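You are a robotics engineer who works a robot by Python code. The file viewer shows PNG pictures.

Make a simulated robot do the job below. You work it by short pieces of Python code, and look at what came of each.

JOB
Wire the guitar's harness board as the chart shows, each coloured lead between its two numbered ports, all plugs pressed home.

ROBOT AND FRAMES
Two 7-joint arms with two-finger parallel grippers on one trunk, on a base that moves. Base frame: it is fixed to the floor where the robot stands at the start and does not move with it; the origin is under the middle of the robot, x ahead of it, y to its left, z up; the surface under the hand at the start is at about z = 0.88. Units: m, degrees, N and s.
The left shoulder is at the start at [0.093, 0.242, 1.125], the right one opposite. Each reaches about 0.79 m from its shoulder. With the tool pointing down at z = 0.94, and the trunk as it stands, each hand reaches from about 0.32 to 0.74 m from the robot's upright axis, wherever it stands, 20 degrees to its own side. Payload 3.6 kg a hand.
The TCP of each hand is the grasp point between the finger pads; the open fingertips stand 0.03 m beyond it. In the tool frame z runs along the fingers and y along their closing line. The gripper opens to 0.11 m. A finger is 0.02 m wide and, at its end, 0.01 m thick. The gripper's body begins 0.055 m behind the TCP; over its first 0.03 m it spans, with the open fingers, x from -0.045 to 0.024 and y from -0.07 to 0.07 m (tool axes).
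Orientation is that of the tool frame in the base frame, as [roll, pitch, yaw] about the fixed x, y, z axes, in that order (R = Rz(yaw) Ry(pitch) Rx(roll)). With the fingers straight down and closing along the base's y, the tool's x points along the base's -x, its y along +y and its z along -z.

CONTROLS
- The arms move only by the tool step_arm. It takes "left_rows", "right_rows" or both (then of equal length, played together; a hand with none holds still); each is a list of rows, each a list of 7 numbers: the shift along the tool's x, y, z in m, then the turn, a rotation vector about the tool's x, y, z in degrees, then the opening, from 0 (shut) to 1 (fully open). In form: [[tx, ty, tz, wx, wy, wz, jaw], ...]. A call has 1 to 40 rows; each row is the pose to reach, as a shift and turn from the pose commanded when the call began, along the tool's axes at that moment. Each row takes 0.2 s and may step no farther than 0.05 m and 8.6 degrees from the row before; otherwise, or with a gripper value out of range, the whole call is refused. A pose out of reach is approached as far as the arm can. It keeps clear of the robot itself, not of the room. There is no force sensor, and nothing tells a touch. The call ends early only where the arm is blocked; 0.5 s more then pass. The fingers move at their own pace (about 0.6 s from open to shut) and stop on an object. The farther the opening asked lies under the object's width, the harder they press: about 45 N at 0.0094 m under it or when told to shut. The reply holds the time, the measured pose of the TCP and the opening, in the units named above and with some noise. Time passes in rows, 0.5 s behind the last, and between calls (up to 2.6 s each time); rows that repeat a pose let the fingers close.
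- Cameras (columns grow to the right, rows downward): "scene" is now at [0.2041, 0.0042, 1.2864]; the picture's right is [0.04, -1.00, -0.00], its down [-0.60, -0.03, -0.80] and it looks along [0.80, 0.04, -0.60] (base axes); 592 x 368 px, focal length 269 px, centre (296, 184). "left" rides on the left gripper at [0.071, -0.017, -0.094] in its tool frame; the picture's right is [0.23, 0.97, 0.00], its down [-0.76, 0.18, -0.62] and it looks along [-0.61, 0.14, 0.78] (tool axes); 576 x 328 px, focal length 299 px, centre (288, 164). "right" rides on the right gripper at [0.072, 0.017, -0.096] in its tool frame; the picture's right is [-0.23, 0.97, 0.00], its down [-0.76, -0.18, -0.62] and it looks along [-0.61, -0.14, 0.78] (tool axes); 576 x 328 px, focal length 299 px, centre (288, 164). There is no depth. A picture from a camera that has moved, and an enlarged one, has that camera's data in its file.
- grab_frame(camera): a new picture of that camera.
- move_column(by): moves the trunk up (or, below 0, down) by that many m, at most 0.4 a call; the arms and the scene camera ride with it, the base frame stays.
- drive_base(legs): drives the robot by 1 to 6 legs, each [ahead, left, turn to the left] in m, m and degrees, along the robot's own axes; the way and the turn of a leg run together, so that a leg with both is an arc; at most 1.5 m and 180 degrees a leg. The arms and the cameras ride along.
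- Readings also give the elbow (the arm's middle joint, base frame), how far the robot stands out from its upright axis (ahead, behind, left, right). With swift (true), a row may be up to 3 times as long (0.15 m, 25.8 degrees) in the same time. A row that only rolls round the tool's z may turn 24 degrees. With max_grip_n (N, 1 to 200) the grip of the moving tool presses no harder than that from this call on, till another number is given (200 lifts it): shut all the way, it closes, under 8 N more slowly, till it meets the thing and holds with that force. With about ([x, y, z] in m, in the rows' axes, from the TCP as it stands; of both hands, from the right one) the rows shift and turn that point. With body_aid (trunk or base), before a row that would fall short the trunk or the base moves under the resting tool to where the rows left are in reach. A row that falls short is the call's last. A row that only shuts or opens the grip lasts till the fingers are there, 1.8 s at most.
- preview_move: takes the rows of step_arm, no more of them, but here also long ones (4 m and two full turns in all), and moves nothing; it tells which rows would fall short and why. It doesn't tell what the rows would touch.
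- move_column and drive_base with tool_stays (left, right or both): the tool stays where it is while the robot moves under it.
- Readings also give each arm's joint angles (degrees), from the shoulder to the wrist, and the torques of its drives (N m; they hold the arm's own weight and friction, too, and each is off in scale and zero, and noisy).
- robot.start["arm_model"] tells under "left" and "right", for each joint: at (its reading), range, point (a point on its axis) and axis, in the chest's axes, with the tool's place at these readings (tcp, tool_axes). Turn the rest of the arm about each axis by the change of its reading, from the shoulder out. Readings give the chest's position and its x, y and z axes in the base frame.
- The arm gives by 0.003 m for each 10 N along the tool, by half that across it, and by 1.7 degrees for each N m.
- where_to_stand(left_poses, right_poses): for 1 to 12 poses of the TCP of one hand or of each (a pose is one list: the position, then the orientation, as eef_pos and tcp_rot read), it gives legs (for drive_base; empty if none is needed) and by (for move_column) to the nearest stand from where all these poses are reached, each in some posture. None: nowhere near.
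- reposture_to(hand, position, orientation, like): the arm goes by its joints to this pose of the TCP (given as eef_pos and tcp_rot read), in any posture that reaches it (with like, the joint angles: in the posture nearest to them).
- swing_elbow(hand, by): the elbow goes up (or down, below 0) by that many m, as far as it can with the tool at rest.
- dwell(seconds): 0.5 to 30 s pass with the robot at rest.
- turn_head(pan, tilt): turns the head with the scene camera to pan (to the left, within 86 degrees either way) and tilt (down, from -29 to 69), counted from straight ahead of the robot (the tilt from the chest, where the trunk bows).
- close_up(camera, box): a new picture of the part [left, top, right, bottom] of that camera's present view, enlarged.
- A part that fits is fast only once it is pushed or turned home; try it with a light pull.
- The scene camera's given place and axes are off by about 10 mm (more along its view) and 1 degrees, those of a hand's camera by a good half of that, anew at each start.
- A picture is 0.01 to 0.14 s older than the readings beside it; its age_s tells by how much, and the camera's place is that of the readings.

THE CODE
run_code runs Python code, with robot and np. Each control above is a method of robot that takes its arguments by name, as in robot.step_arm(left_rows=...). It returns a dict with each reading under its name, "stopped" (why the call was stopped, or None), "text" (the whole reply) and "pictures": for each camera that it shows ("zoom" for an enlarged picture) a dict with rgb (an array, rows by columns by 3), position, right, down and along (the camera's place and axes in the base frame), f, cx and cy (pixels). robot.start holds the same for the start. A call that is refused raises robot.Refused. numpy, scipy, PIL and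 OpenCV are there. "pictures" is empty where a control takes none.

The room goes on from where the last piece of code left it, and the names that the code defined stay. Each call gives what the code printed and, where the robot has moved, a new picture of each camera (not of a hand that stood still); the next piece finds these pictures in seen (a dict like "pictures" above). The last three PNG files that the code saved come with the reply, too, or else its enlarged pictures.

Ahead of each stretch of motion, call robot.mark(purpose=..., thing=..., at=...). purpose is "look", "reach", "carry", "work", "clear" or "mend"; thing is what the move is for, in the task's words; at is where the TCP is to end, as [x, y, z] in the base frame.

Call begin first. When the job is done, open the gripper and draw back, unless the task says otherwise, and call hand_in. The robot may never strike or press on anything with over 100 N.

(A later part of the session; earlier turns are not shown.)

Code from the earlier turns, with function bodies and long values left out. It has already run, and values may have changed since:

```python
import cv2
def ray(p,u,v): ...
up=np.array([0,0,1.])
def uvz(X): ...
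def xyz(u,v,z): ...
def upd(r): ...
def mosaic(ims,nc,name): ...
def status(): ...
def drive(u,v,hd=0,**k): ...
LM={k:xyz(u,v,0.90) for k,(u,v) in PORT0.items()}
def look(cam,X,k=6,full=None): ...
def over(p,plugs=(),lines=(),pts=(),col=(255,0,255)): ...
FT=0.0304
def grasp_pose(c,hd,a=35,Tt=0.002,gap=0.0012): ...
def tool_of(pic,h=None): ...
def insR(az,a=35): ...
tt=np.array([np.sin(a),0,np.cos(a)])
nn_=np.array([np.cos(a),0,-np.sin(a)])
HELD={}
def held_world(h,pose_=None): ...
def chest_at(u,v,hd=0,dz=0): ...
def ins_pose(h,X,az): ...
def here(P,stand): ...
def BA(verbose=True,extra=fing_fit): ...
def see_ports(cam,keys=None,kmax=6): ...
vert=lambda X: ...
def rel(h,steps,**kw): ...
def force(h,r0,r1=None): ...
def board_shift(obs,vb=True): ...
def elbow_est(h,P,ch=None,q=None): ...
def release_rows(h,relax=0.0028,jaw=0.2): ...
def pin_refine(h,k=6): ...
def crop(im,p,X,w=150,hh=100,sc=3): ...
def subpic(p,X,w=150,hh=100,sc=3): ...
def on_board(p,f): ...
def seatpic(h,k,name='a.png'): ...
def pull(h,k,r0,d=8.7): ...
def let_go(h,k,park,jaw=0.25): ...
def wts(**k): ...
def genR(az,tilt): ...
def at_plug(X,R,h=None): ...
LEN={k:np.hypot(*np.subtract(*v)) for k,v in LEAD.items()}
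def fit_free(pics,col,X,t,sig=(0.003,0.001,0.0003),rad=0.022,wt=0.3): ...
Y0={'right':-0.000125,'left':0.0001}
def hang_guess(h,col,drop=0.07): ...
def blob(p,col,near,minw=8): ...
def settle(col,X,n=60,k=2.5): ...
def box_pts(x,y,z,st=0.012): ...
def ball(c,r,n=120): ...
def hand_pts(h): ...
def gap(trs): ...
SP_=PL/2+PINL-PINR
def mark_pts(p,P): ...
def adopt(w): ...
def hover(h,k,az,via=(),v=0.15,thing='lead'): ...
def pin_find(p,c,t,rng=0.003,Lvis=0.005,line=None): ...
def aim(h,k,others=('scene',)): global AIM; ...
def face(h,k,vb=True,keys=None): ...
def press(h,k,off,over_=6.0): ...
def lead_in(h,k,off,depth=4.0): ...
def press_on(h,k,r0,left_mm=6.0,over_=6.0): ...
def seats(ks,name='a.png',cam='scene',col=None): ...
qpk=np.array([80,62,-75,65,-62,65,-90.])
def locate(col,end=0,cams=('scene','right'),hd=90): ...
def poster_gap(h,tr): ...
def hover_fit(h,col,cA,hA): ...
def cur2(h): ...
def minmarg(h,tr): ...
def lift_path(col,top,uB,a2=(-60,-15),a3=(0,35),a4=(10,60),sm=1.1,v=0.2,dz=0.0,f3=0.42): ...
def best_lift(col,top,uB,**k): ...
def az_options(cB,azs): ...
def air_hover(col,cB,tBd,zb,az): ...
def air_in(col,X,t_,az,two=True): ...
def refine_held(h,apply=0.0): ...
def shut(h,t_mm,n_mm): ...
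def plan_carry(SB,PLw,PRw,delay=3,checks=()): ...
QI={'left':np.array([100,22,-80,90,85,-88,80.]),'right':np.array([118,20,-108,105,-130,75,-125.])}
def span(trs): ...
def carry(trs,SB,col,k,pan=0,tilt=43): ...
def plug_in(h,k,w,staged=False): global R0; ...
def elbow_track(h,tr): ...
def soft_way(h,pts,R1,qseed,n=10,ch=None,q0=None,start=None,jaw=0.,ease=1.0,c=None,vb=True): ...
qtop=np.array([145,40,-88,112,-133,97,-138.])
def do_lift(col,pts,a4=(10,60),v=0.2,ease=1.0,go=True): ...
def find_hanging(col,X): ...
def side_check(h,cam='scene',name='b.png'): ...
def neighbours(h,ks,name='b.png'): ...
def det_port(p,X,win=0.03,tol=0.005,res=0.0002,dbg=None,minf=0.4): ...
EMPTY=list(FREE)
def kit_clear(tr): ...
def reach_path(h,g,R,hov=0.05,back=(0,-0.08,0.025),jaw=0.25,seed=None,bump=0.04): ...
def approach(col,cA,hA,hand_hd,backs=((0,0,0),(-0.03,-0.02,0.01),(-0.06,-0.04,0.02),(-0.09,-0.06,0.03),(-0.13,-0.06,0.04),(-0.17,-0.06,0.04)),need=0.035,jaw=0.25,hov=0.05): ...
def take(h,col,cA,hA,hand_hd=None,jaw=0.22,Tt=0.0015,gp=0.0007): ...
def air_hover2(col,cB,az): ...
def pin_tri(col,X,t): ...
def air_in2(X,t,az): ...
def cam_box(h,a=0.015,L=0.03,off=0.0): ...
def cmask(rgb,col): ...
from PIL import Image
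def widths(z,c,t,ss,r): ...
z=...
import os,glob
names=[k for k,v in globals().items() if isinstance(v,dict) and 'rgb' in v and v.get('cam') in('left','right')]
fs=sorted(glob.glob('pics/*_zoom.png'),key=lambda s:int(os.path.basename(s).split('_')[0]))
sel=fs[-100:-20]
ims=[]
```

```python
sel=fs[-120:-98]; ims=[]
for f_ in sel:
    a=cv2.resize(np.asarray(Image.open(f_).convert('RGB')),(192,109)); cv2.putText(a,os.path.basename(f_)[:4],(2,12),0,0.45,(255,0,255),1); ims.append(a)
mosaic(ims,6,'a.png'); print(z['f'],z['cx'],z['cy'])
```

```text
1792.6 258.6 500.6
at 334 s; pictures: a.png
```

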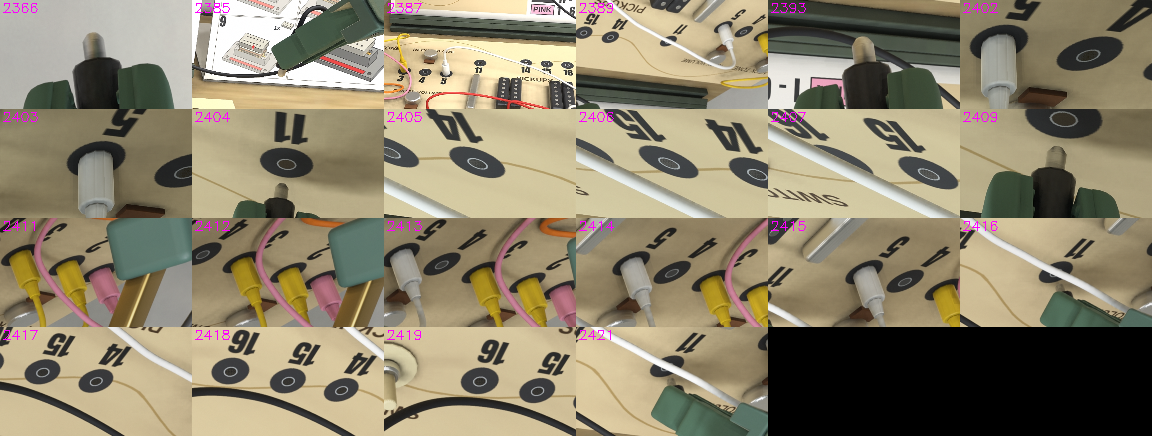

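```python
c,t=held_world('left'); zl_=look('left',c+t*0.016,6); pt=tool_of(zl_); c,t=held_world('left',pt)
zl_=dict(zl_,rgb=np.asarray(Image.open('pics/2409_zoom.png').convert('RGB')))
px,P=pin_find(zl_,c,t,0.002); o,d=ray(zl_,*px); X0=c+t*SP_; X1=o+d*((X0-o)@d); c2=c+X1-X0
a=widths(zl_,c2,t,np.linspace(0.0145,0.018,30),0.0025); print(a,a.mean(),np.linalg.norm(c2+t*0.016-zl_['position']),zl_['f'])
c,t=held_world('right'); zr_=look('right',c+t*0.016,6); pt=tool_of(zr_); c,t=held_world('right',pt)
a=widths(zr_,c,t,np.linspace(0.0145,0.018,30),0.0025); print(a,a.mean(),np.linalg.norm(c+t*0.016-zr_['position']),zr_['f'])
mosaic([zl_['rgb'],zr_['rgb'],np.asarray(Image.open('pics/2385_zoom.png').convert('RGB'))[:328,:576],np.asarray(Image.open('pics/2366_zoom.png').convert('RGB'))],2,'a.png')
```

```text
[2.7389 2.5712] 2.6550234369781593 0.16363164103535355 1791.5
[2.8621 2.4944] 2.678253347774823 0.15285825325818292 1791.5
at 334 s; pictures: a.png
```

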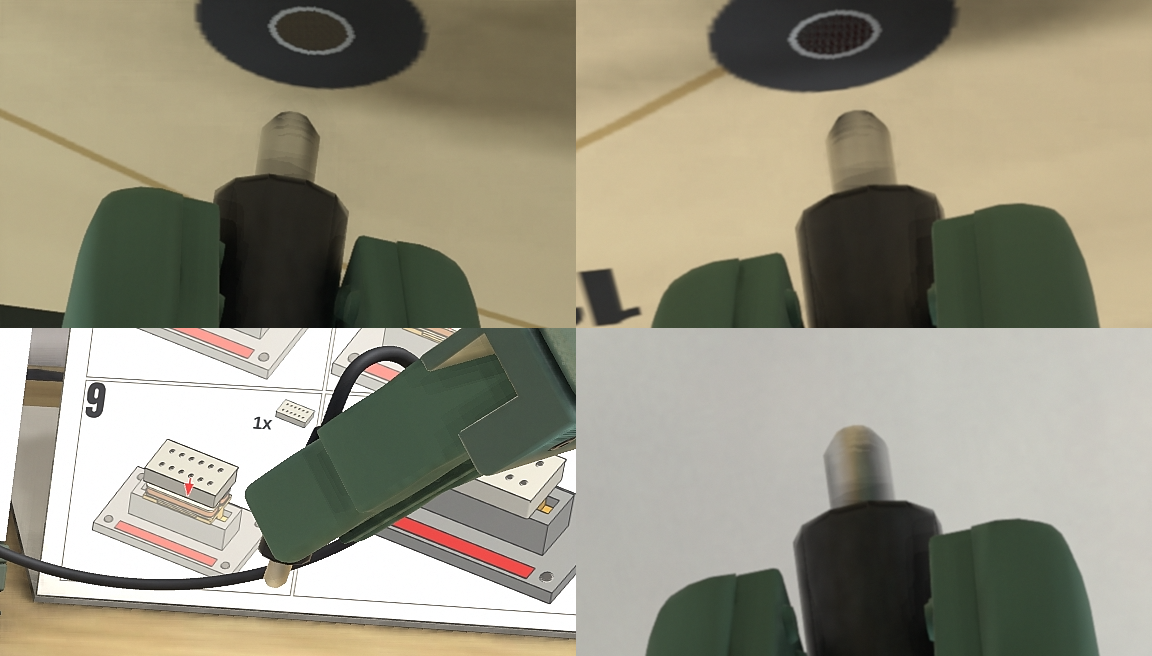

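```python
ok=plug_in('right',17,{'own':0.68,'mid':0.32},staged=True); print(ok)
```

```text
held t,n,y [ 0.66 -3.51 -0.36]
offset [-1.5   0.66 18.64]
led in: face [0.26 0.02 7.9 ] (aim z 6.0) force [ 1.2  0.9 -4.2]
pressed: face [0.19 0.03 0.4 ] force [  2.2   4.6 -17.2] w 0.01
pulled: face [0.28 0.03 0.5 ] force [ 1.9 -0.9  8.3]
True
at 338 s; pictures: scene, right, a.png
```

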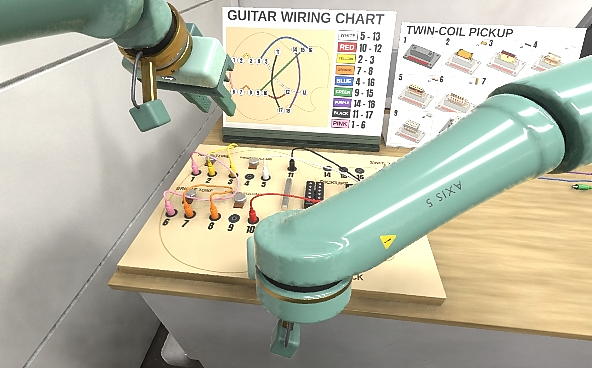

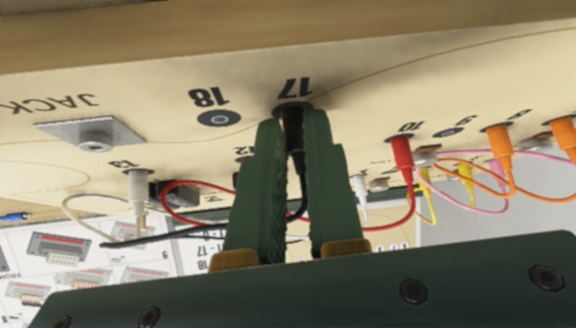

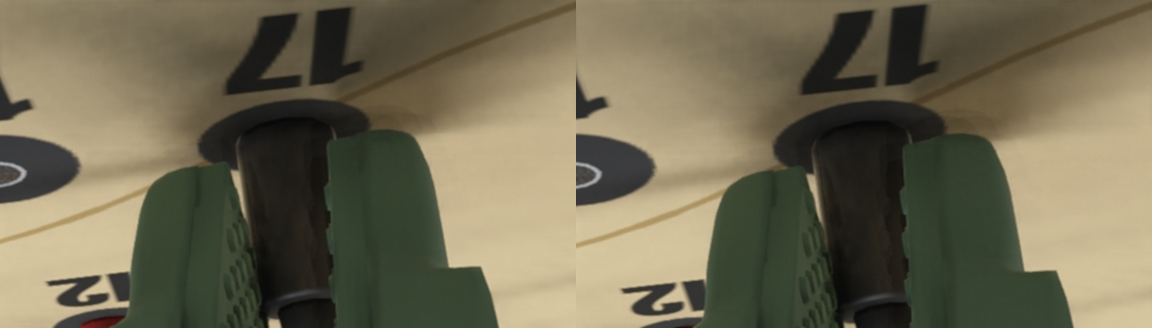

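```python
EMPTY.remove(17); let_go('right',17,(xyz(0.50,0.84,1.10),insR(15,38)),0.22); seats([11,17],'b.png')
```

```text
right err mm [ 0.5  0.2 -0.4] (reading [ 0.1 -0.1 -0.4] ) deg [-0.32  0.04 -0.29] rows 11 w 0.0241
at 342 s; pictures: scene, right, b.png
```

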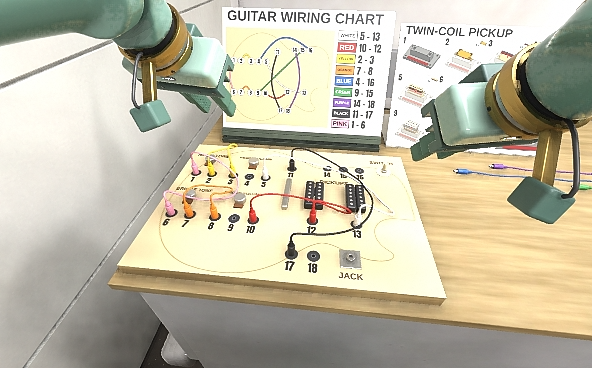

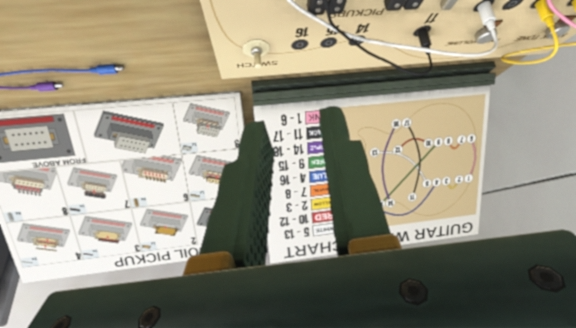

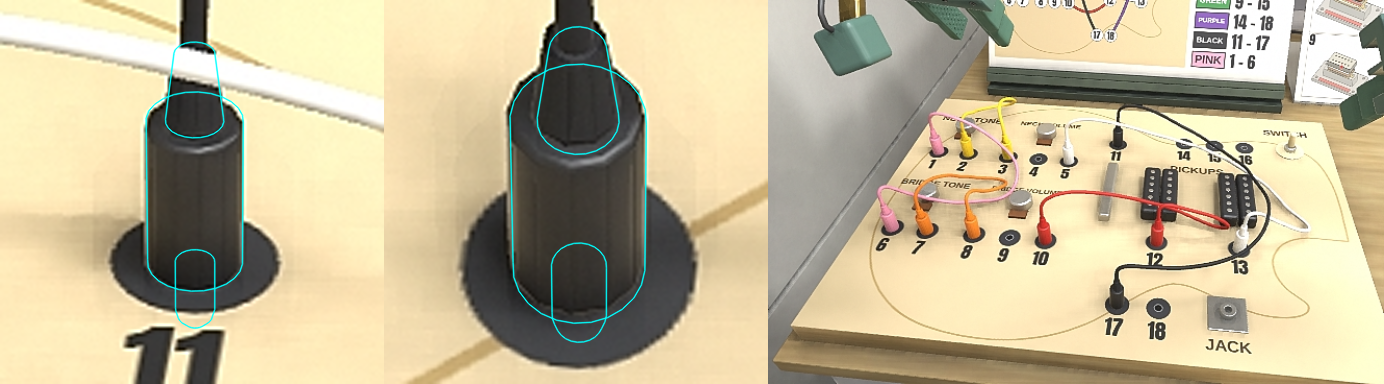

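```python
X=xyz(0.68,0.96,0.93)
zs=look('scene',X,4.5); zr=look('right',X,2.6); zl=look('left',xyz(0.70,1.0,0.93),2)
mosaic([zs['rgb'],zr['rgb'],zl['rgb']],2,'a.png'); print(zs['rgb'].shape,zr['rgb'].shape)
```

```text
(368, 592, 3) (328, 576, 3)
at 342 s; pictures: a.png
```

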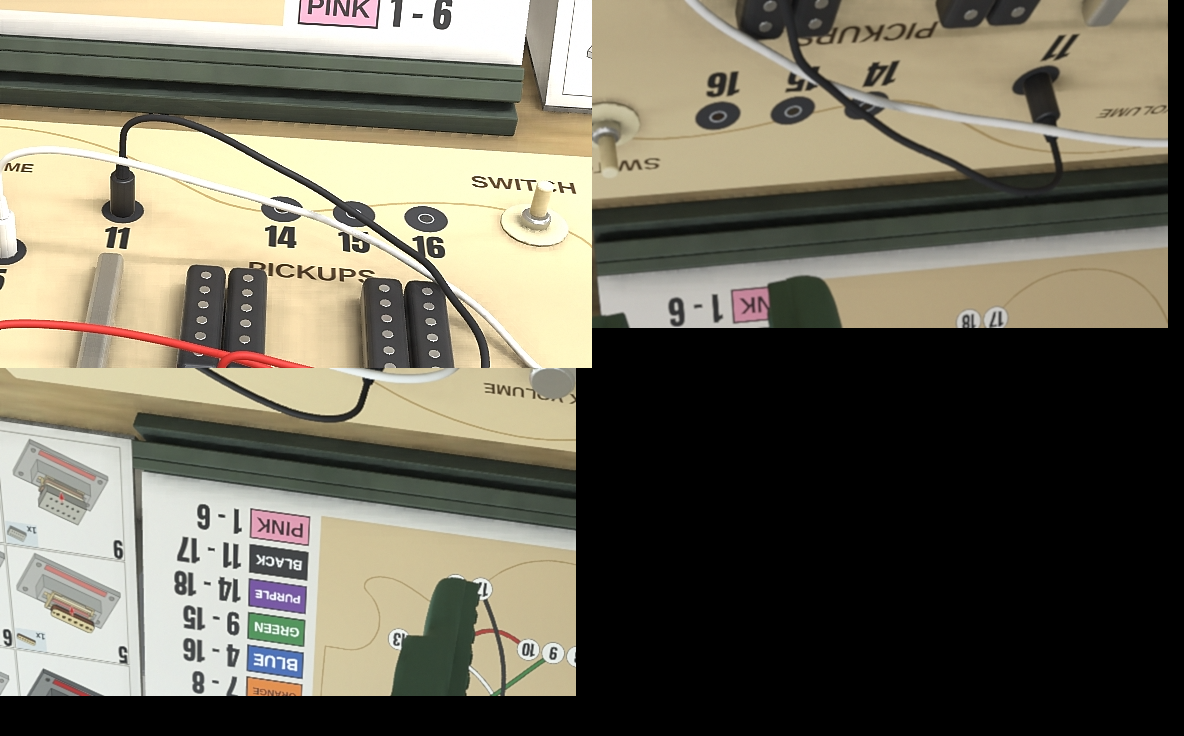

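```python
def curve3(pa,A,pb,B):
    B=np.array(B,float); s=np.linspace(0,len(B)-1,400); Bf=np.stack([np.interp(s,np.arange(len(B)),B[:,i]) for i in(0,1)],1); out=[]
    for a in A:
        o,d=ray(pa,*a); best=None
        for b in Bf:
            o2,d2=ray(pb,*b); n=np.cross(d,d2); m=abs((o2-o)@n)/np.linalg.norm(n)
            if best is None or m<best[0]: best=(m,o+d*(np.cross(o2-o,d2)@n/(n@n)))
        out.append(np.r_[uvz(best[1]),best[0]*1e3])
    return np.array(out)
Bk=curve3(zs,[(135,121),(160,118),(200,127),(250,153),(300,185),(350,215),(400,248),(440,282)],zr,[(x-592,y) for x,y in[(1057,160),(1045,185),(1020,191),(980,182),(940,160),(900,135),(860,105),(820,72),(797,45),(790,5)]])
Wh=curve3(zs,[(120,160),(200,185),(280,207),(350,232),(420,270)],zr,[(x-592,y) for x,y in[(1165,143),(1100,137),(1040,128),(960,116),(900,106),(850,96),(800,78),(750,52),(700,12)]])
print(Bk.round(3)); print(Wh.round(3))
```

```text
[[0.691 1.039 0.952 0.056]
 [0.7   1.028 0.949 0.008]
 [0.66  1.006 0.972 0.004]
 [0.667 0.983 0.955 0.008]
 [0.655 0.96  0.948 0.079]
 [0.636 0.938 0.948 0.002]
 [0.617 0.917 0.946 0.012]
 [0.598 0.901 0.945 0.022]]
[[0.619 1.037 0.981 0.098]
 [0.655 1.005 0.944 0.019]
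 [0.653 0.968 0.936 0.001]
 [0.656 0.934 0.922 0.008]
 [0.646 0.901 0.91  0.033]]
at 342 s; pictures: none, as the robot has not moved
```

```python
status()
o=locate('purple'); cP=o[0][0]
for hh in (80,76,73):
    P=grasp_pose(xyz(0.78,0.553,0.8831),hh,gap=0.0007); print('hand',hh,'poster',poster_gap('right',[(*P,0)]),poster_gap('right',[(P[0]+0.05*up,P[1],0)]))
P=grasp_pose(xyz(0.78,0.553,0.8831),76,gap=0.0007)
for S in [(0.09,0.47,35),(0.09,0.50,25),(0.12,0.50,20),(0.12,0.55,20),(0.12,0.45,15),(0.12,0.55,30),(0.12,0.60,25),(0.12,0.5,10),(0.12,0.42,5)]:
    print(S,elbow_est('right',P,chest_at(*S),qpk))
print(qpk,qtop)
```

```text
t 341.6 base uv [-0.0017  0.9648] hd 5.7 out [0.616, 0.289, 0.473, 0.536] chest [0.0757 0.9752 1.1272] pitch 11.9
  left [0.5695 1.1486 1.1102] z [ 0.6  -0.11 -0.79] w 0.0325 q [120.0, 37.9, -87.4, 105.1, 104.3, -91.3, 81.5] elbow [0.3  1.41 1.21]
  right [0.5001 0.8399 1.0996] z [ 0.59  0.16 -0.79] w 0.0241 q [139.9, 51.3, -104.8, 130.4, -123.6, 86.8, -133.3] elbow [0.31 0.53 1.25]
scene [0.7778 0.5518 0.8825] 90.4
right [0.7774 0.5552 0.8825] 90.4
hand 80 poster [0.017] [0.042]
hand 76 poster [0.023] [0.048]
hand 73 poster [0.028] [0.053]
(0.09, 0.47, 35) (array([ 72.,  72., -73.,  95., -77.,  34., -47.]), 49, np.float64(0.0), array([0.56, 0.16, 1.07]))
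(0.09, 0.5, 25) (array([ 80.,  59., -79.,  87., -76.,  39., -54.]), 57, np.float64(0.0), array([0.54, 0.17, 1.06]))
(0.12, 0.5, 20) (array([ 79.,  53., -77.,  91., -85.,  40., -46.]), 53, np.float64(0.0), array([0.56, 0.16, 1.05]))
(0.12, 0.55, 20) (array([ 76.,  60., -74.,  92., -79.,  42., -55.]), 52, np.float64(0.0), array([0.54, 0.17, 1.05]))
(0.12, 0.45, 15) (array([ 85.,  37., -84.,  81., -86.,  38., -42.]), 60, np.float64(0.0), array([0.57, 0.15, 1.05]))
(0.12, 0.55, 30) (array([ 68.,  78., -71., 101., -70.,  36., -58.]), 43, np.float64(0.0), array([0.54, 0.17, 1.08]))
(0.12, 0.6, 25) (array([ 68.,  75., -70.,  96., -67.,  42., -67.]), 48, np.float64(0.0), array([0.52, 0.2 , 1.07]))
(0.12, 0.5, 10) (array([ 85.,  36., -83.,  78., -81.,  43., -53.]), 59, np.float64(0.0), array([0.54, 0.17, 1.05]))
(0.12, 0.42, 5) (array([ 86.,  14., -83.,  62., -84.,  44., -52.]), 37, np.float64(0.0), array([0.54, 0.17, 1.04]))
[ 80.  62. -75.  65. -62.  65. -90.] [ 145.   40.  -88.  112. -133.   97. -138.]
at 342 s; pictures: a.png
```

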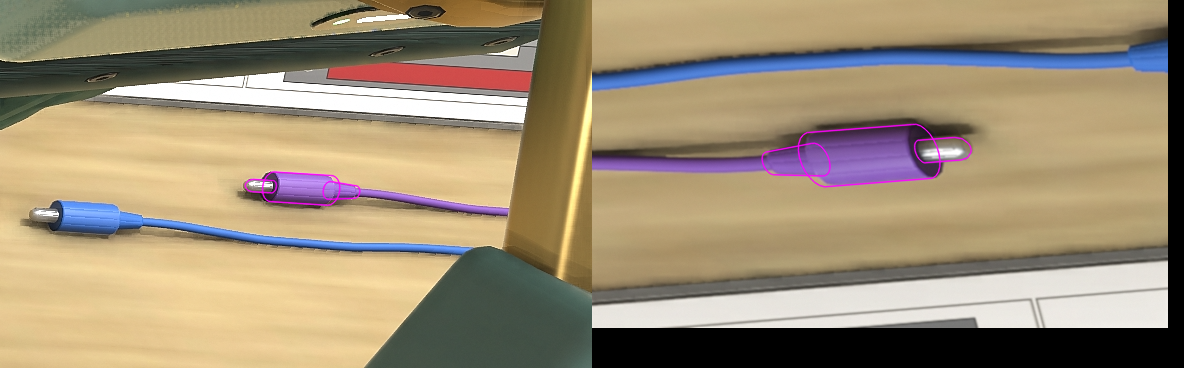

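```python
zp_=look('right',xyz(0.83,0.553,0.8775),3)
print(elbow_est('right',grasp_pose(xyz(0.778,0.553,0.8831),82,gap=0.0007),chest_at(0.11,0.48,18),qpk))
robot.mark(purpose='reach',thing='purple lead, left plug',at=list(xyz(0.778,0.53,0.90)))
drive(0.11,0.48,18); upd(robot.turn_head(pan=-14,tilt=34)); status()
o=locate('purple'); cA,hA=o[0]
zs=look('scene',xyz(0.81,0.50,0.88),4)
Image.fromarray(over(zs,[],[np.array([xyz(0.84,v_,0.8775) for v_ in(0.39,0.81)]),np.array([xyz(0.84,0.39,0.8775),xyz(0.84+0.58*0.26,0.39,1.1375)])])).save('b.png')
```

```text
(array([ 82.,  44., -79.,  80., -76.,  46., -62.]), 64, np.float64(0.0), array([0.56, 0.17, 1.05]))
t 346.3 base uv [0.1142 0.4804] hd 18.0 out [0.616, 0.288, 0.473, 0.536] chest [0.186  0.5048 1.1275] pitch 11.9
  left [0.6309 0.782  1.1103] z [ 0.61  0.03 -0.79] w 0.0325 q [120.0, 37.9, -87.4, 105.1, 104.3, -91.3, 81.5] elbow [0.31 0.98 1.21]
  right [0.6289 0.4651 1.1008] z [ 0.55  0.28 -0.79] w 0.0241 q [139.9, 51.3, -104.8, 130.4, -123.6, 86.9, -133.3] elbow [0.52 0.12 1.25]
scene [0.7789 0.5526 0.8825] 89.6
at 346 s; pictures: scene, right, left, a.png, b.png
```

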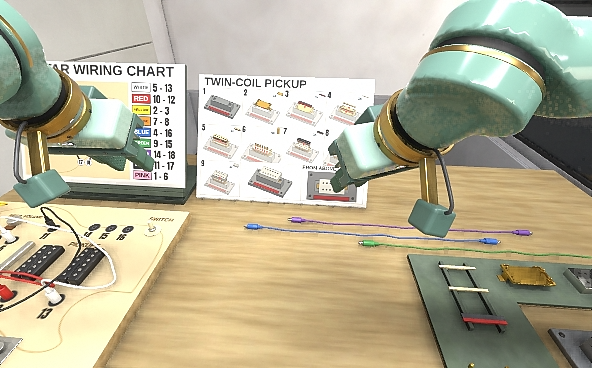

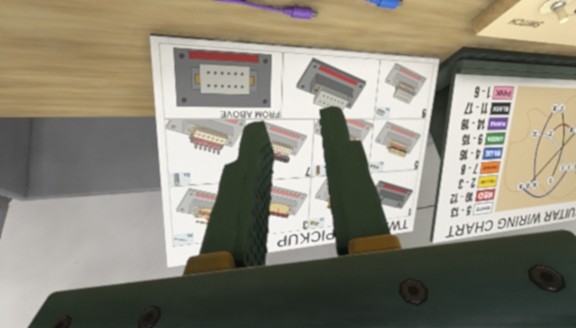

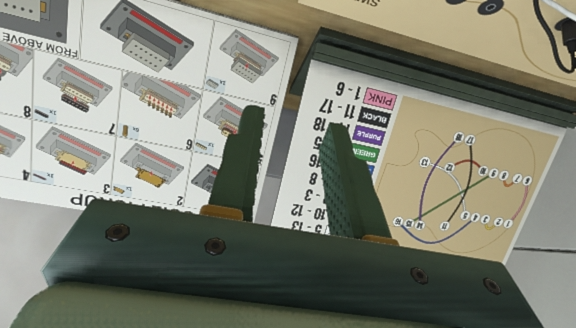

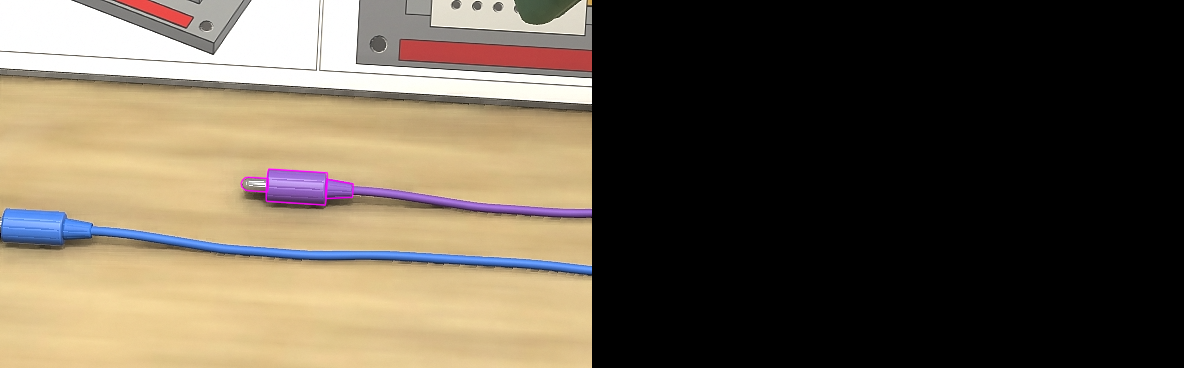

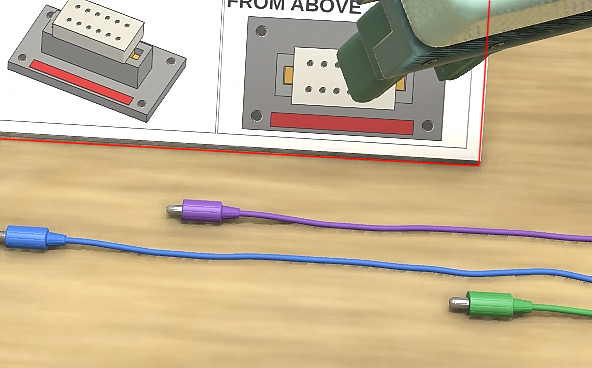

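```python
res=approach('purple',cA,hA,79,jaw=0.22); print(res)
```

```text
pick posture (array([ 83.,  46., -81.,  83., -79.,  42., -54.]), 61, np.float64(0.0), array([0.56, 0.16, 1.05])) poster at the end 0.045
(0, 0, 0) 21 poster 0.045 lowest 0.928 over the kit 1.044
hands 0.16
right err mm [ 0.1 -1.5  2.5] (reading [ 1.  -2.2  0.5] ) deg [-0.23 -0.13 -0.26] rows 21 w 0.0241
[0.7786 0.5541 0.8825] 90.32438909789474
(array([0.9132, 0.2816, 0.8825]), np.float64(90.32438909789474))
at 351 s; pictures: scene, right, a.png
```

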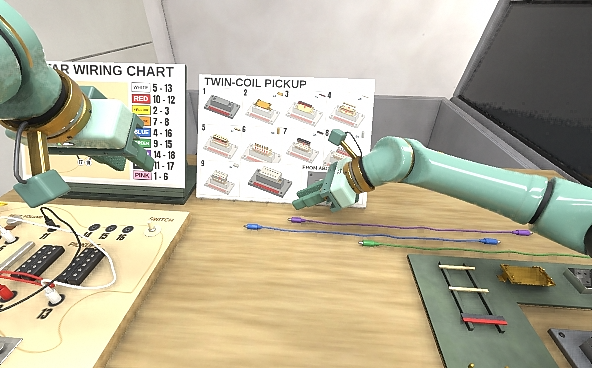

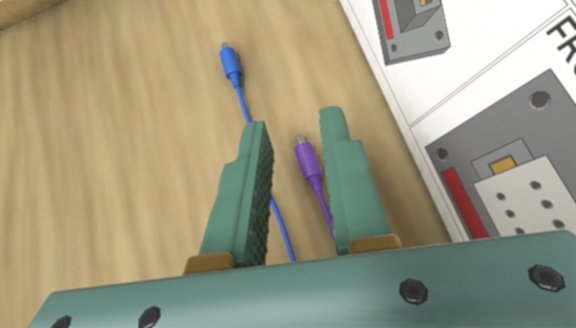

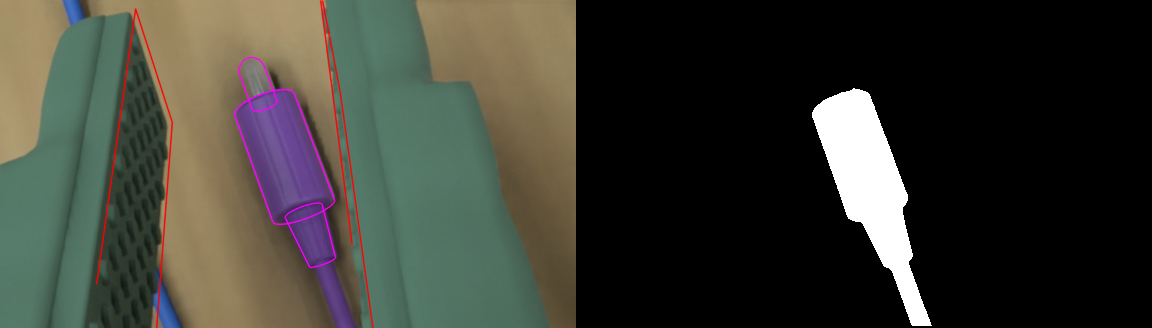

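```python
cA,hA=res; take('right','purple',cA,hA,hand_hd=79,jaw=0.22,Tt=0.002); status()
```

```text
right err mm [-1.9  1.6  2. ] (reading [ 0.1  0.5 -0.3] ) deg [0.26 0.13 0.26] rows 7 w 0.0102
force [-1.2 -1.1  0.5]
t 352.8 base uv [0.1143 0.4803] hd 18.0 out [0.676, 0.288, 0.473, 0.514] chest [0.186  0.5048 1.1276] pitch 11.9
  left [0.6309 0.7821 1.1103] z [ 0.61  0.03 -0.79] w 0.0325 q [119.9, 37.9, -87.4, 105.1, 104.3, -91.2, 81.5] elbow [0.31 0.98 1.21]
  right [0.7743 0.5321 0.9027] z [ 0.15  0.81 -0.57] w 0.0102 q [82.0, 45.4, -79.4, 83.0, -80.3, 43.0, -53.6] elbow [0.55 0.16 1.05]
at 353 s; pictures: scene, right, a.png
```

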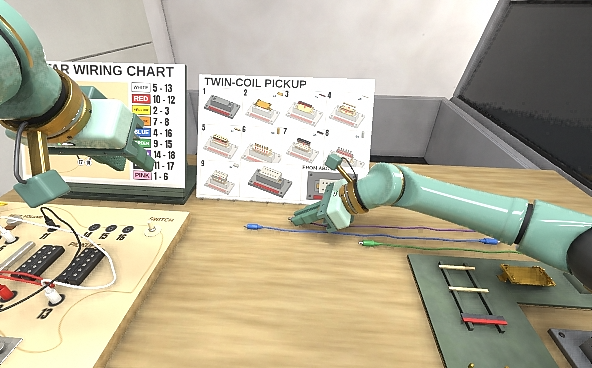

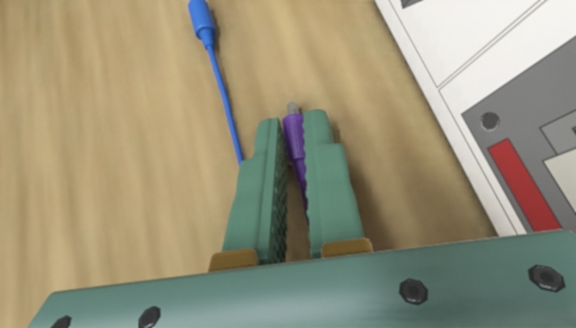

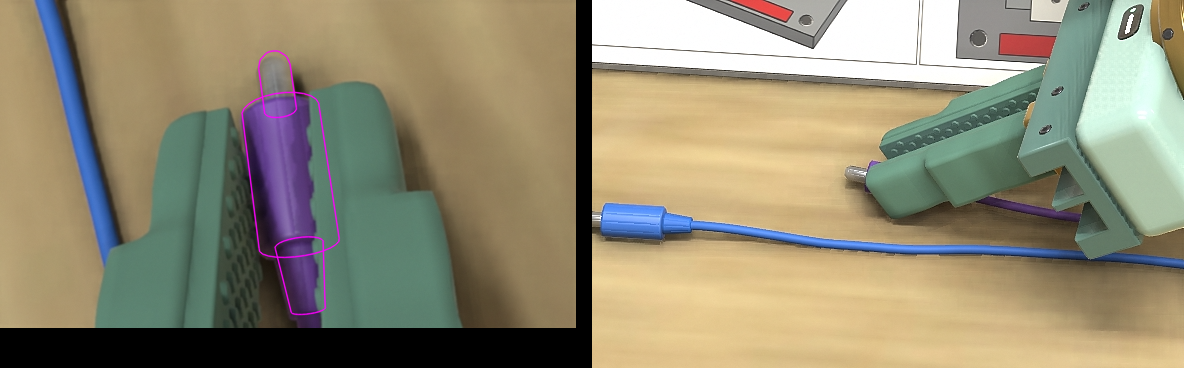

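```python
def bench_fix(h,zc=0.8831):
    c,t=held_world(h); z=look(h,c+t*0.016,6); p,R=tool_of(z); c,t=held_world(h,(p,R)); px,P=pin_find(z,c,t,0.002)
    o,d=ray(z,*px); X0=c+t*SP_; Xb=o+d*((zc-o[2])/d[2]); X1=o+d*((X0-o)@d); ym=(Y0[h]-(HELD[h][0][1]+(X1-X0)@R[:,1]))/(d@R[:,1])
    tn=lambda X:(lambda e:(np.array([e@tt,e@nn_,e[1]])*1e3).round(2))(HELD[h][0]+R.T@(X-X0)-[0,0,FT])
    print('by bench height',tn(Xb),'by mid-plane',tn(X1+ym*d))
    zs=look('scene',X0,6); sp=subpic(zs,X0,192,109,3); 
    # side view: where along the own ray
    px2,P2=pin_find(sp,Xb-t*SP_,t,line=d); o2,d2=ray(sp,*px2); n=np.cross(d,d2); Xs=o+d*(np.cross(o2-o,d2)@n/(n@n)); print('by scene',tn(Xs),'miss',round((o2-o)@n/np.linalg.norm(n)*1e3,2))
    HELD[h]=(HELD[h][0]+R.T@(Xb-X0),HELD[h][1]); mosaic([mark_pts(z,P),mark_pts(sp,P2)],2,'b.png')
bench_fix('right'); print(LEN)
pts=[xyz(0.755,0.55,1.10),xyz(0.665,0.595,1.345),xyz(0.63,0.61,1.375)]
do_lift('purple',pts,(10,64),go=False)
```

```text
by bench height [-2.8  -4.61 -0.31] by mid-plane [-3.63 -3.01 -0.13]
by scene [-4.41 -1.53  0.05] miss 0.3
{'pink': np.float64(0.3740013368960063), 'white': np.float64(0.4727155592954393), 'orange': np.float64(0.2980268444284843), 'red': np.float64(0.3600013888862097), 'black': np.float64(0.4730676484394172), 'purple': np.float64(0.48500412369380946), 'blue': np.float64(0.495), 'green': np.float64(0.5190616533707725)}
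top q [ 151.   23.  -82.   95. -132.  103. -146.] 19 0.0
27 margin 19 every row is in reach poster 0.024 hands 0.13 elbow v 0.15
at 353 s; pictures: scene, b.png
```

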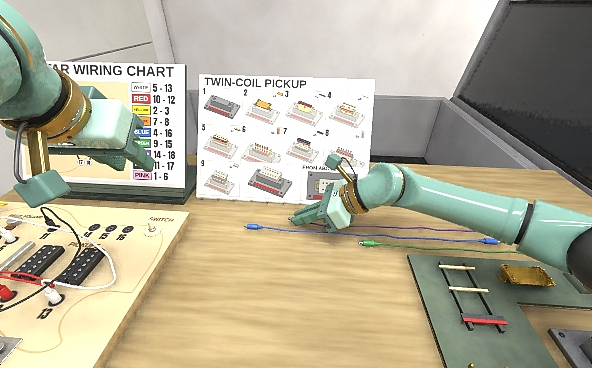

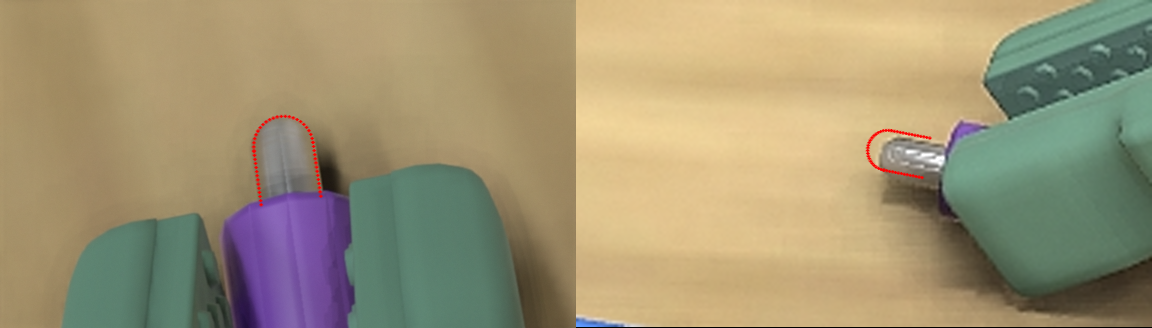

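```python
res=do_lift('purple',pts,(10,64)); status(); print(res and (uvz(res[0]),res[1]))
```

```text
top q [ 151.   23.  -82.   95. -132.  103. -146.] 19 0.0
27 margin 19 every row is in reach poster 0.024 hands 0.13 elbow v 0.15
right err mm [ 1.  -0.1 -3.5] (reading [-0.7 -0.2 -2.4] ) deg [0.13 0.02 0.13] rows 27 w 0.0102
53 [[268. 353. 444. 438. 363. 278. 306. 393. 455. 419. 329. 283. 327. 407. 448. 421. 341. 293. 333. 404. 440. 397. 335. 301. 336. 398. 431. 396. 334. 309. 343.
  402. 412. 405. 400. 395. 391. 387. 385. 382. 380. 378. 377. 375. 374. 373. 372. 371. 370. 369. 369. 369. 369.]
 [228. 265. 248. 199. 173. 187. 238. 270. 246. 198. 170. 187. 241. 271. 251. 211. 173. 182. 236. 270. 256. 203. 172. 179. 231. 269. 256. 210. 171. 174. 231.
  271. 268. 261. 256. 252. 247. 243. 240. 238. 235. 233. 231. 230. 229. 227. 226. 225. 224. 223. 223. 223. 223.]]
hanging: by size [0.6356 0.5679 0.9455] by lead length [0.6183 0.5653 0.9644] [-0.0416 -0.0365 -0.9985]
t 358.7 base uv [0.1143 0.4803] hd 18.0 out [0.616, 0.288, 0.473, 0.396] chest [0.185  0.5052 1.1271] pitch 12.0
  left [0.6306 0.7822 1.1105] z [ 0.61  0.03 -0.79] w 0.0325 q [120.1, 37.9, -87.3, 105.1, 104.4, -91.4, 81.5] elbow [0.31 0.98 1.21]
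  right [0.6026 0.596  1.3812] z [ 0.8   0.42 -0.44] w 0.0102 q [159.4, 22.7, -92.8, 94.4, -120.9, 92.0, -140.0] elbow [0.46 0.24 1.37]
(array([0.6235, 0.5661, 0.9587]), array([-0.051 , -0.0216, -0.9985]))
at 371 s; pictures: scene, right, a.png
```

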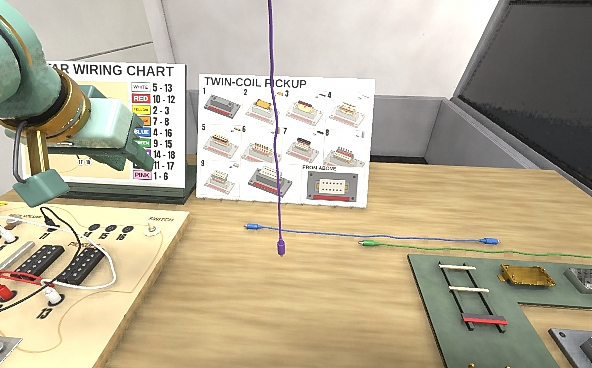

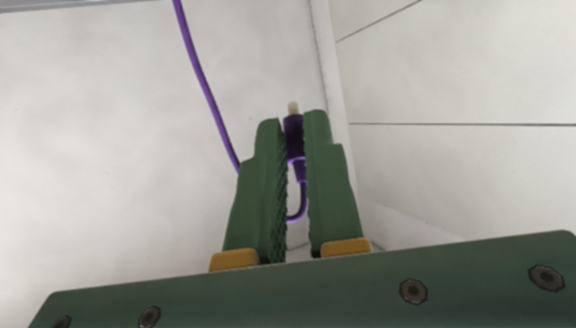

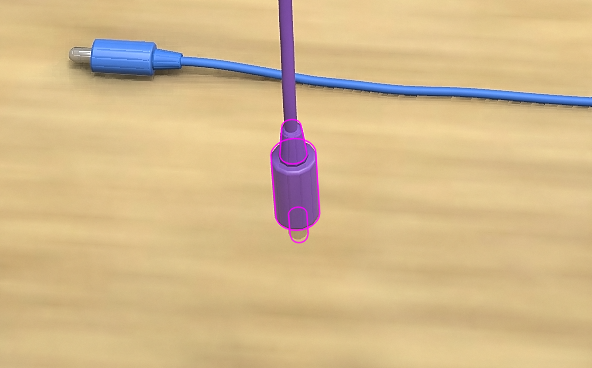

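```python
cB,tBd,zb=res; az_options(cB,[-25,-35,-45])
```

```text
-25 (array([ 98.,  15., -84., 108.,  87., -87.,  78.]), 36, np.float64(0.0), array([0.4 , 0.89, 1.11])) gap 0.13 0.13 ok
-35 (array([ 97.,  17., -82., 107.,  90., -82.,  62.]), 37, np.float64(0.0), array([0.4, 0.9, 1.1])) gap 0.13 0.14 ok
-45 (array([ 96.,  19., -80., 104.,  95., -78.,  45.]), 40, np.float64(0.0), array([0.39, 0.9 , 1.09])) gap 0.13 0.15 ok
at 371 s; pictures: scene
```

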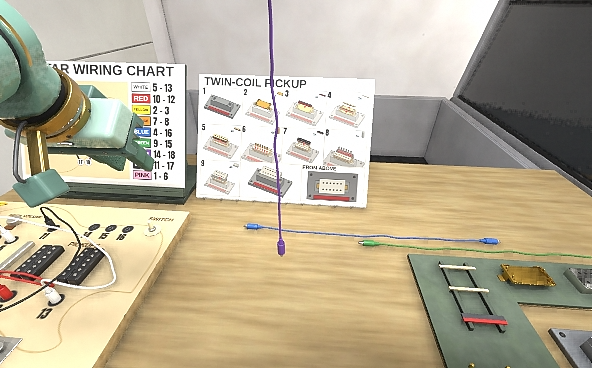

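```python
azB=-40; air_hover2('purple',cB,azB); cB,tBd=pin_tri('purple',cB,tBd)
```

```text
gap 0.13 (array([ 96.,  18., -81., 106.,  92., -80.,  54.]), 38, np.float64(0.0), array([0.4, 0.9, 1.1]))
left err mm [ 0.1 -0.6  0.4] (reading [ 0.7 -1.   0.6] ) deg [-0.02  0.07 -0.01] rows 9 w 0.0412
pin triangulated: plug at [0.6233 0.5692 0.9648] miss mm 0.3
at 373 s; pictures: scene, left, a.png
```

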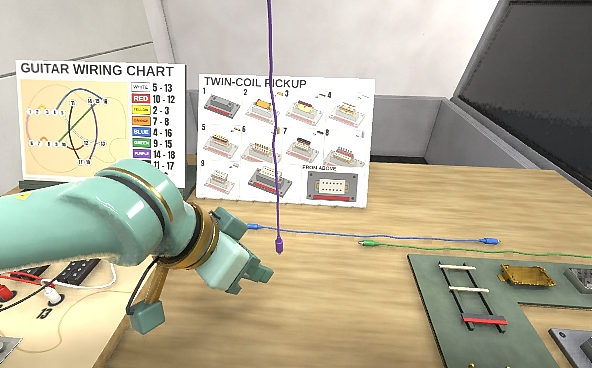

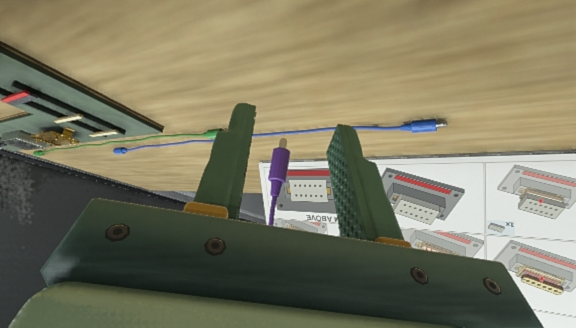

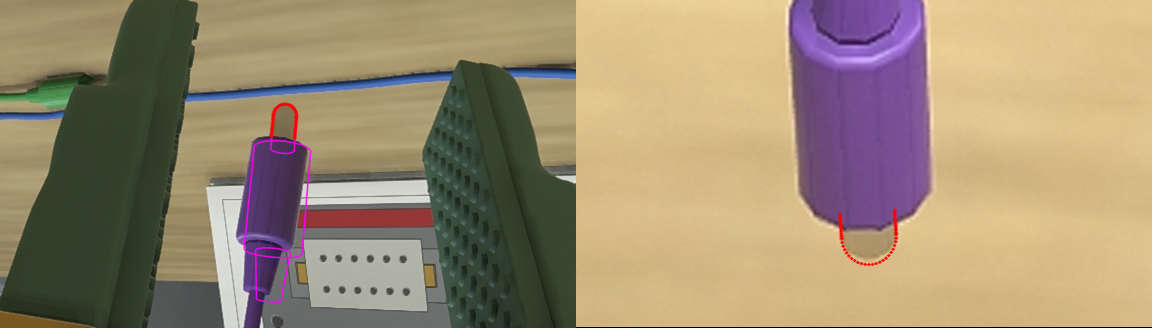

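```python
tn=air_in2(cB,-up,azB); print(tn)
```

```text
left err mm [ 0.4  1.4 -0.9] (reading [ 1.3  0.5 -0.4] ) deg [-0.01 -0.07 -0.03] rows 5 w 0.0299
left plug centre from fingertip t,n,y mm [-2.1 -0.3 -0.4] a 35.1 side 0.0
(np.float64(-2.0509478949339166), np.float64(-0.28514990272759))
at 375 s; pictures: scene, left, a.png
```

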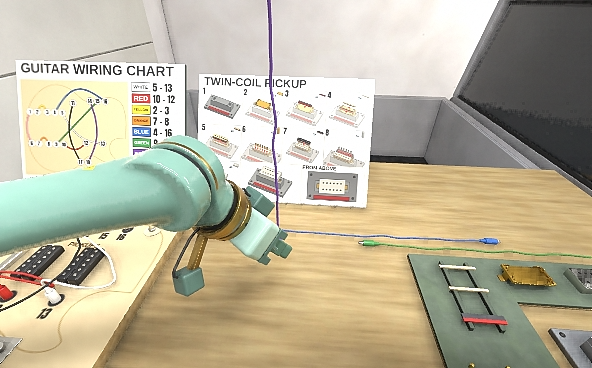

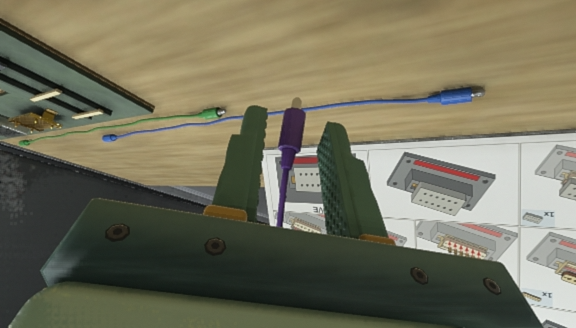

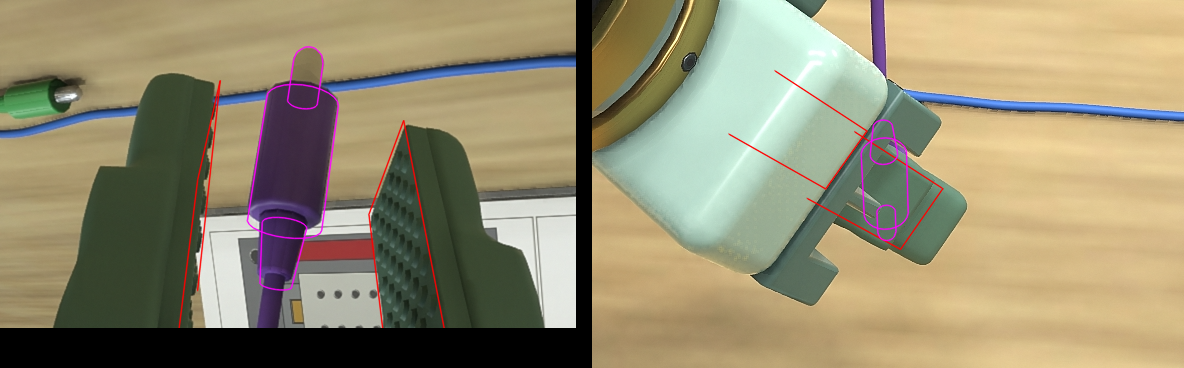

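```python
shut('left',*tn); a=refine_held('left',0.5); b=refine_held('right',0.4)
c,t=held_world('left'); c2,t2=held_world('right')
mosaic([a,b,over(look('left',c,3.2),[(c,t)]),over(look('right',c2,3.2),[(c2,t2)])],2,'a.png')
for SB in [(0.0,0.93,5),(0.03,0.90,5),(0.0,0.88,8),(0.02,0.95,0)]:
    ch=chest_at(*SB); print(SB)
    for h,k,az in[('left',14,-15),('left',14,-25),('right',18,10),('right',18,0),('right',18,20)]: print('  ',h,k,az,elbow_est(h,ins_pose(h,LM[k],az),ch,q=QI[h]))
```

```text
w 0.0101
left mid-plane asks 1.3 mm farther; held t,n,y [-1.81 -0.93  0.01]
right mid-plane asks 0.2 mm farther; held t,n,y [-2.74 -4.67 -0.11]
(0.0, 0.93, 5)
   left 14 -15 (array([ 94.,   6., -83.,  65.,  79., -77.,  65.]), 29, np.float64(0.0), array([0.38, 1.21, 1.08]))
   left 14 -25 (array([ 93.,   8., -82.,  65.,  83., -72.,  50.]), 31, np.float64(0.0), array([0.38, 1.22, 1.08]))
   right 18 10 (array([ 126.,    5., -116.,  122., -141.,   85.,  -85.]), 22, np.float64(0.0), array([0.41, 0.72, 1.24]))
   right 18 0 (array([ 125.,    2., -115.,  118., -139.,   92.,  -81.]), 25, np.float64(0.0), array([0.41, 0.74, 1.23]))
   right 18 20 (array([ 125.,   10., -117.,  125., -143.,   79.,  -92.]), 19, np.float64(0.0), array([0.41, 0.7 , 1.23]))
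(0.03, 0.9, 5)
   left 14 -15 (array([ 92.,  14., -81.,  79.,  78., -82.,  71.]), 37, np.float64(0.0), array([0.4 , 1.23, 1.07]))
   left 14 -25 (array([ 91.,  17., -79.,  79.,  81., -77.,  56.]), 40, np.float64(0.0), array([0.4 , 1.24, 1.07]))
   right 18 10 (array([ 125.,   -1., -113.,  121., -140.,   89.,  -83.]), 22, np.float64(0.0), array([0.43, 0.73, 1.24]))
   right 18 0 (array([ 124.,   -5., -112.,  116., -139.,   96.,  -79.]), 18, np.float64(0.0), array([0.43, 0.75, 1.23]))
   right 18 20 (array([ 126.,    3., -115.,  124., -142.,   82.,  -87.]), 20, np.float64(0.0), array([0.43, 0.71, 1.24]))
(0.0, 0.88, 8)
   left 14 -15 (array([ 94.,   8., -82.,  66.,  80., -75.,  59.]), 31, np.float64(0.0), array([0.36, 1.19, 1.08]))
   left 14 -25 (array([ 93.,  10., -81.,  65.,  85., -71.,  43.]), 33, np.float64(0.0), array([0.36, 1.2 , 1.08]))
   right 18 10 (array([ 124.,    1., -114.,  116., -139.,   88.,  -86.]), 24, np.float64(0.0), array([0.42, 0.72, 1.23]))
   right 18 0 (array([ 123.,   -3., -113.,  111., -138.,   95.,  -83.]), 20, np.float64(0.0), array([0.41, 0.74, 1.22]))
   right 18 20 (array([ 124.,    5., -115.,  119., -141.,   81.,  -91.]), 23, np.float64(0.0), array([0.42, 0.7 , 1.23]))
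(0.02, 0.95, 0)
   left 14 -15 (array([ 92.,  14., -81.,  78.,  77., -84.,  76.]), 37, np.float64(0.0), array([0.42, 1.24, 1.07]))
   left 14 -25 (array([ 91.,  16., -80.,  78.,  80., -79.,  61.]), 39, np.float64(0.0), array([0.42, 1.25, 1.07]))
   right 18 10 (array([ 126.,    3., -115.,  124., -142.,   84.,  -85.]), 20, np.float64(0.0), array([0.41, 0.72, 1.24]))
   right 18 0 (array([ 125.,   -1., -114.,  120., -140.,   91.,  -81.]), 22, np.float64(0.0), array([0.41, 0.74, 1.24]))
   right 18 20 (array([ 125.,    7., -116.,  127., -144.,   78.,  -91.]), 17, np.float64(0.0), array([0.41, 0.7 , 1.24]))
at 375 s; pictures: scene, left, a.png
```

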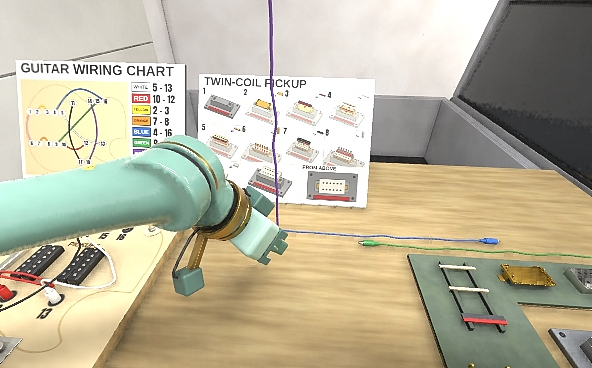

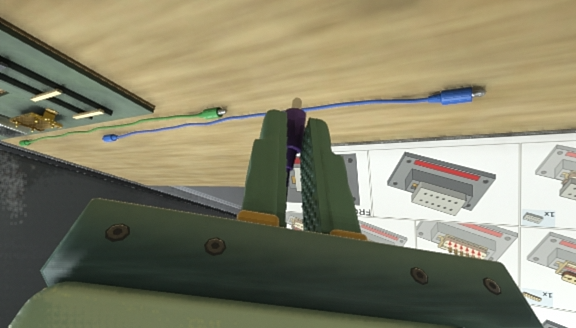

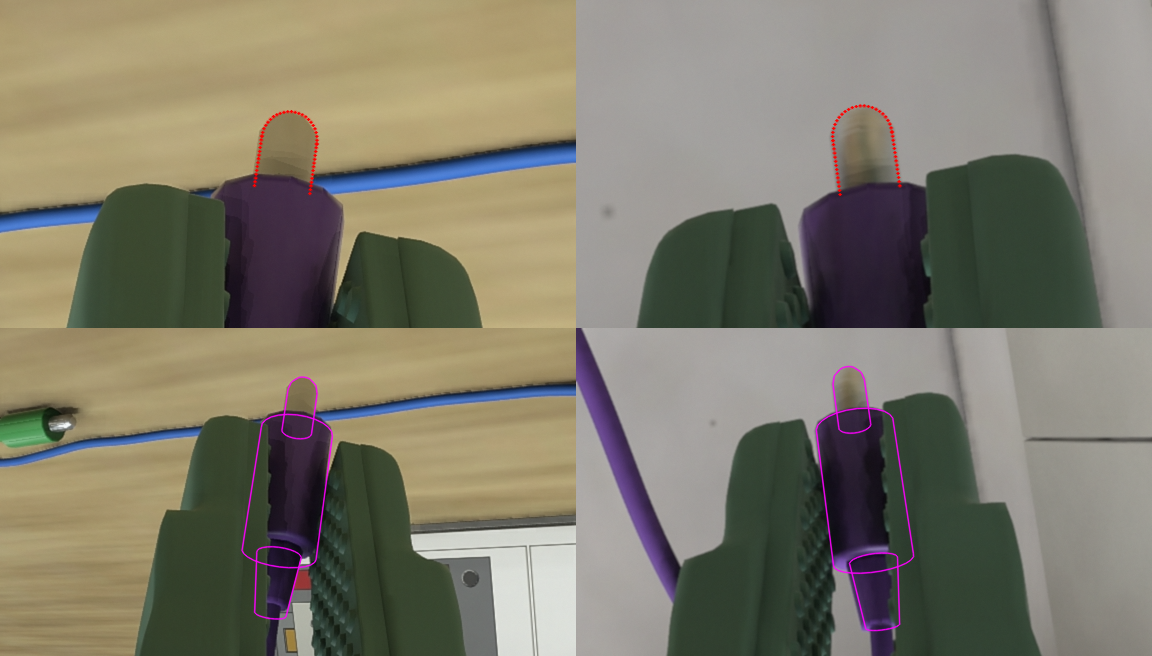

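```python
SB=(0.02,0.92,4)
trs=plan_carry(SB,ins_pose('left',LM[14]+0.16*up+xyz(-0.02,0,0),-15),ins_pose('right',xyz(0.55,0.745,1.07),28),delay=1,checks=[('left',ins_pose('left',LM[14],-15)),('right',ins_pose('right',LM[18],8))])
print(span(trs)); print(poster_gap('left',trs['left']).min(),poster_gap('right',trs['right']).min(), kit_clear(trs['right']))
```

```text
left (array([110.,  12., -79.,  77.,  99., -96.,  75.]), 35, np.float64(0.0), array([0.4 , 1.23, 1.17]))
right (array([ 138.,   62., -104.,  124., -111.,   81., -162.]), 10, np.float64(0.0), array([0.29, 0.44, 1.22]))
left (array([ 93.,  12., -82.,  75.,  78., -81.,  71.]), 35, np.float64(0.0), array([0.4 , 1.23, 1.08]))
right (array([ 125.,    1., -114.,  121., -140.,   88.,  -82.]), 23, np.float64(0.0), array([0.42, 0.73, 1.24]))
now at [0.7245 0.6834 1.0941] [0.6544 0.424  1.1032]
[0.14 0.14 0.12 0.09 0.06 0.06 0.06 0.08 0.09 0.1  0.12 0.14 0.14 0.14] every row is in reach
[0.402 0.385 0.354 0.317 0.283 0.258 0.243 0.236 0.234 0.234 0.238 0.245 0.252 0.255]
0.101 0.232 1.1122765729938184
at 375 s; pictures: scene
```

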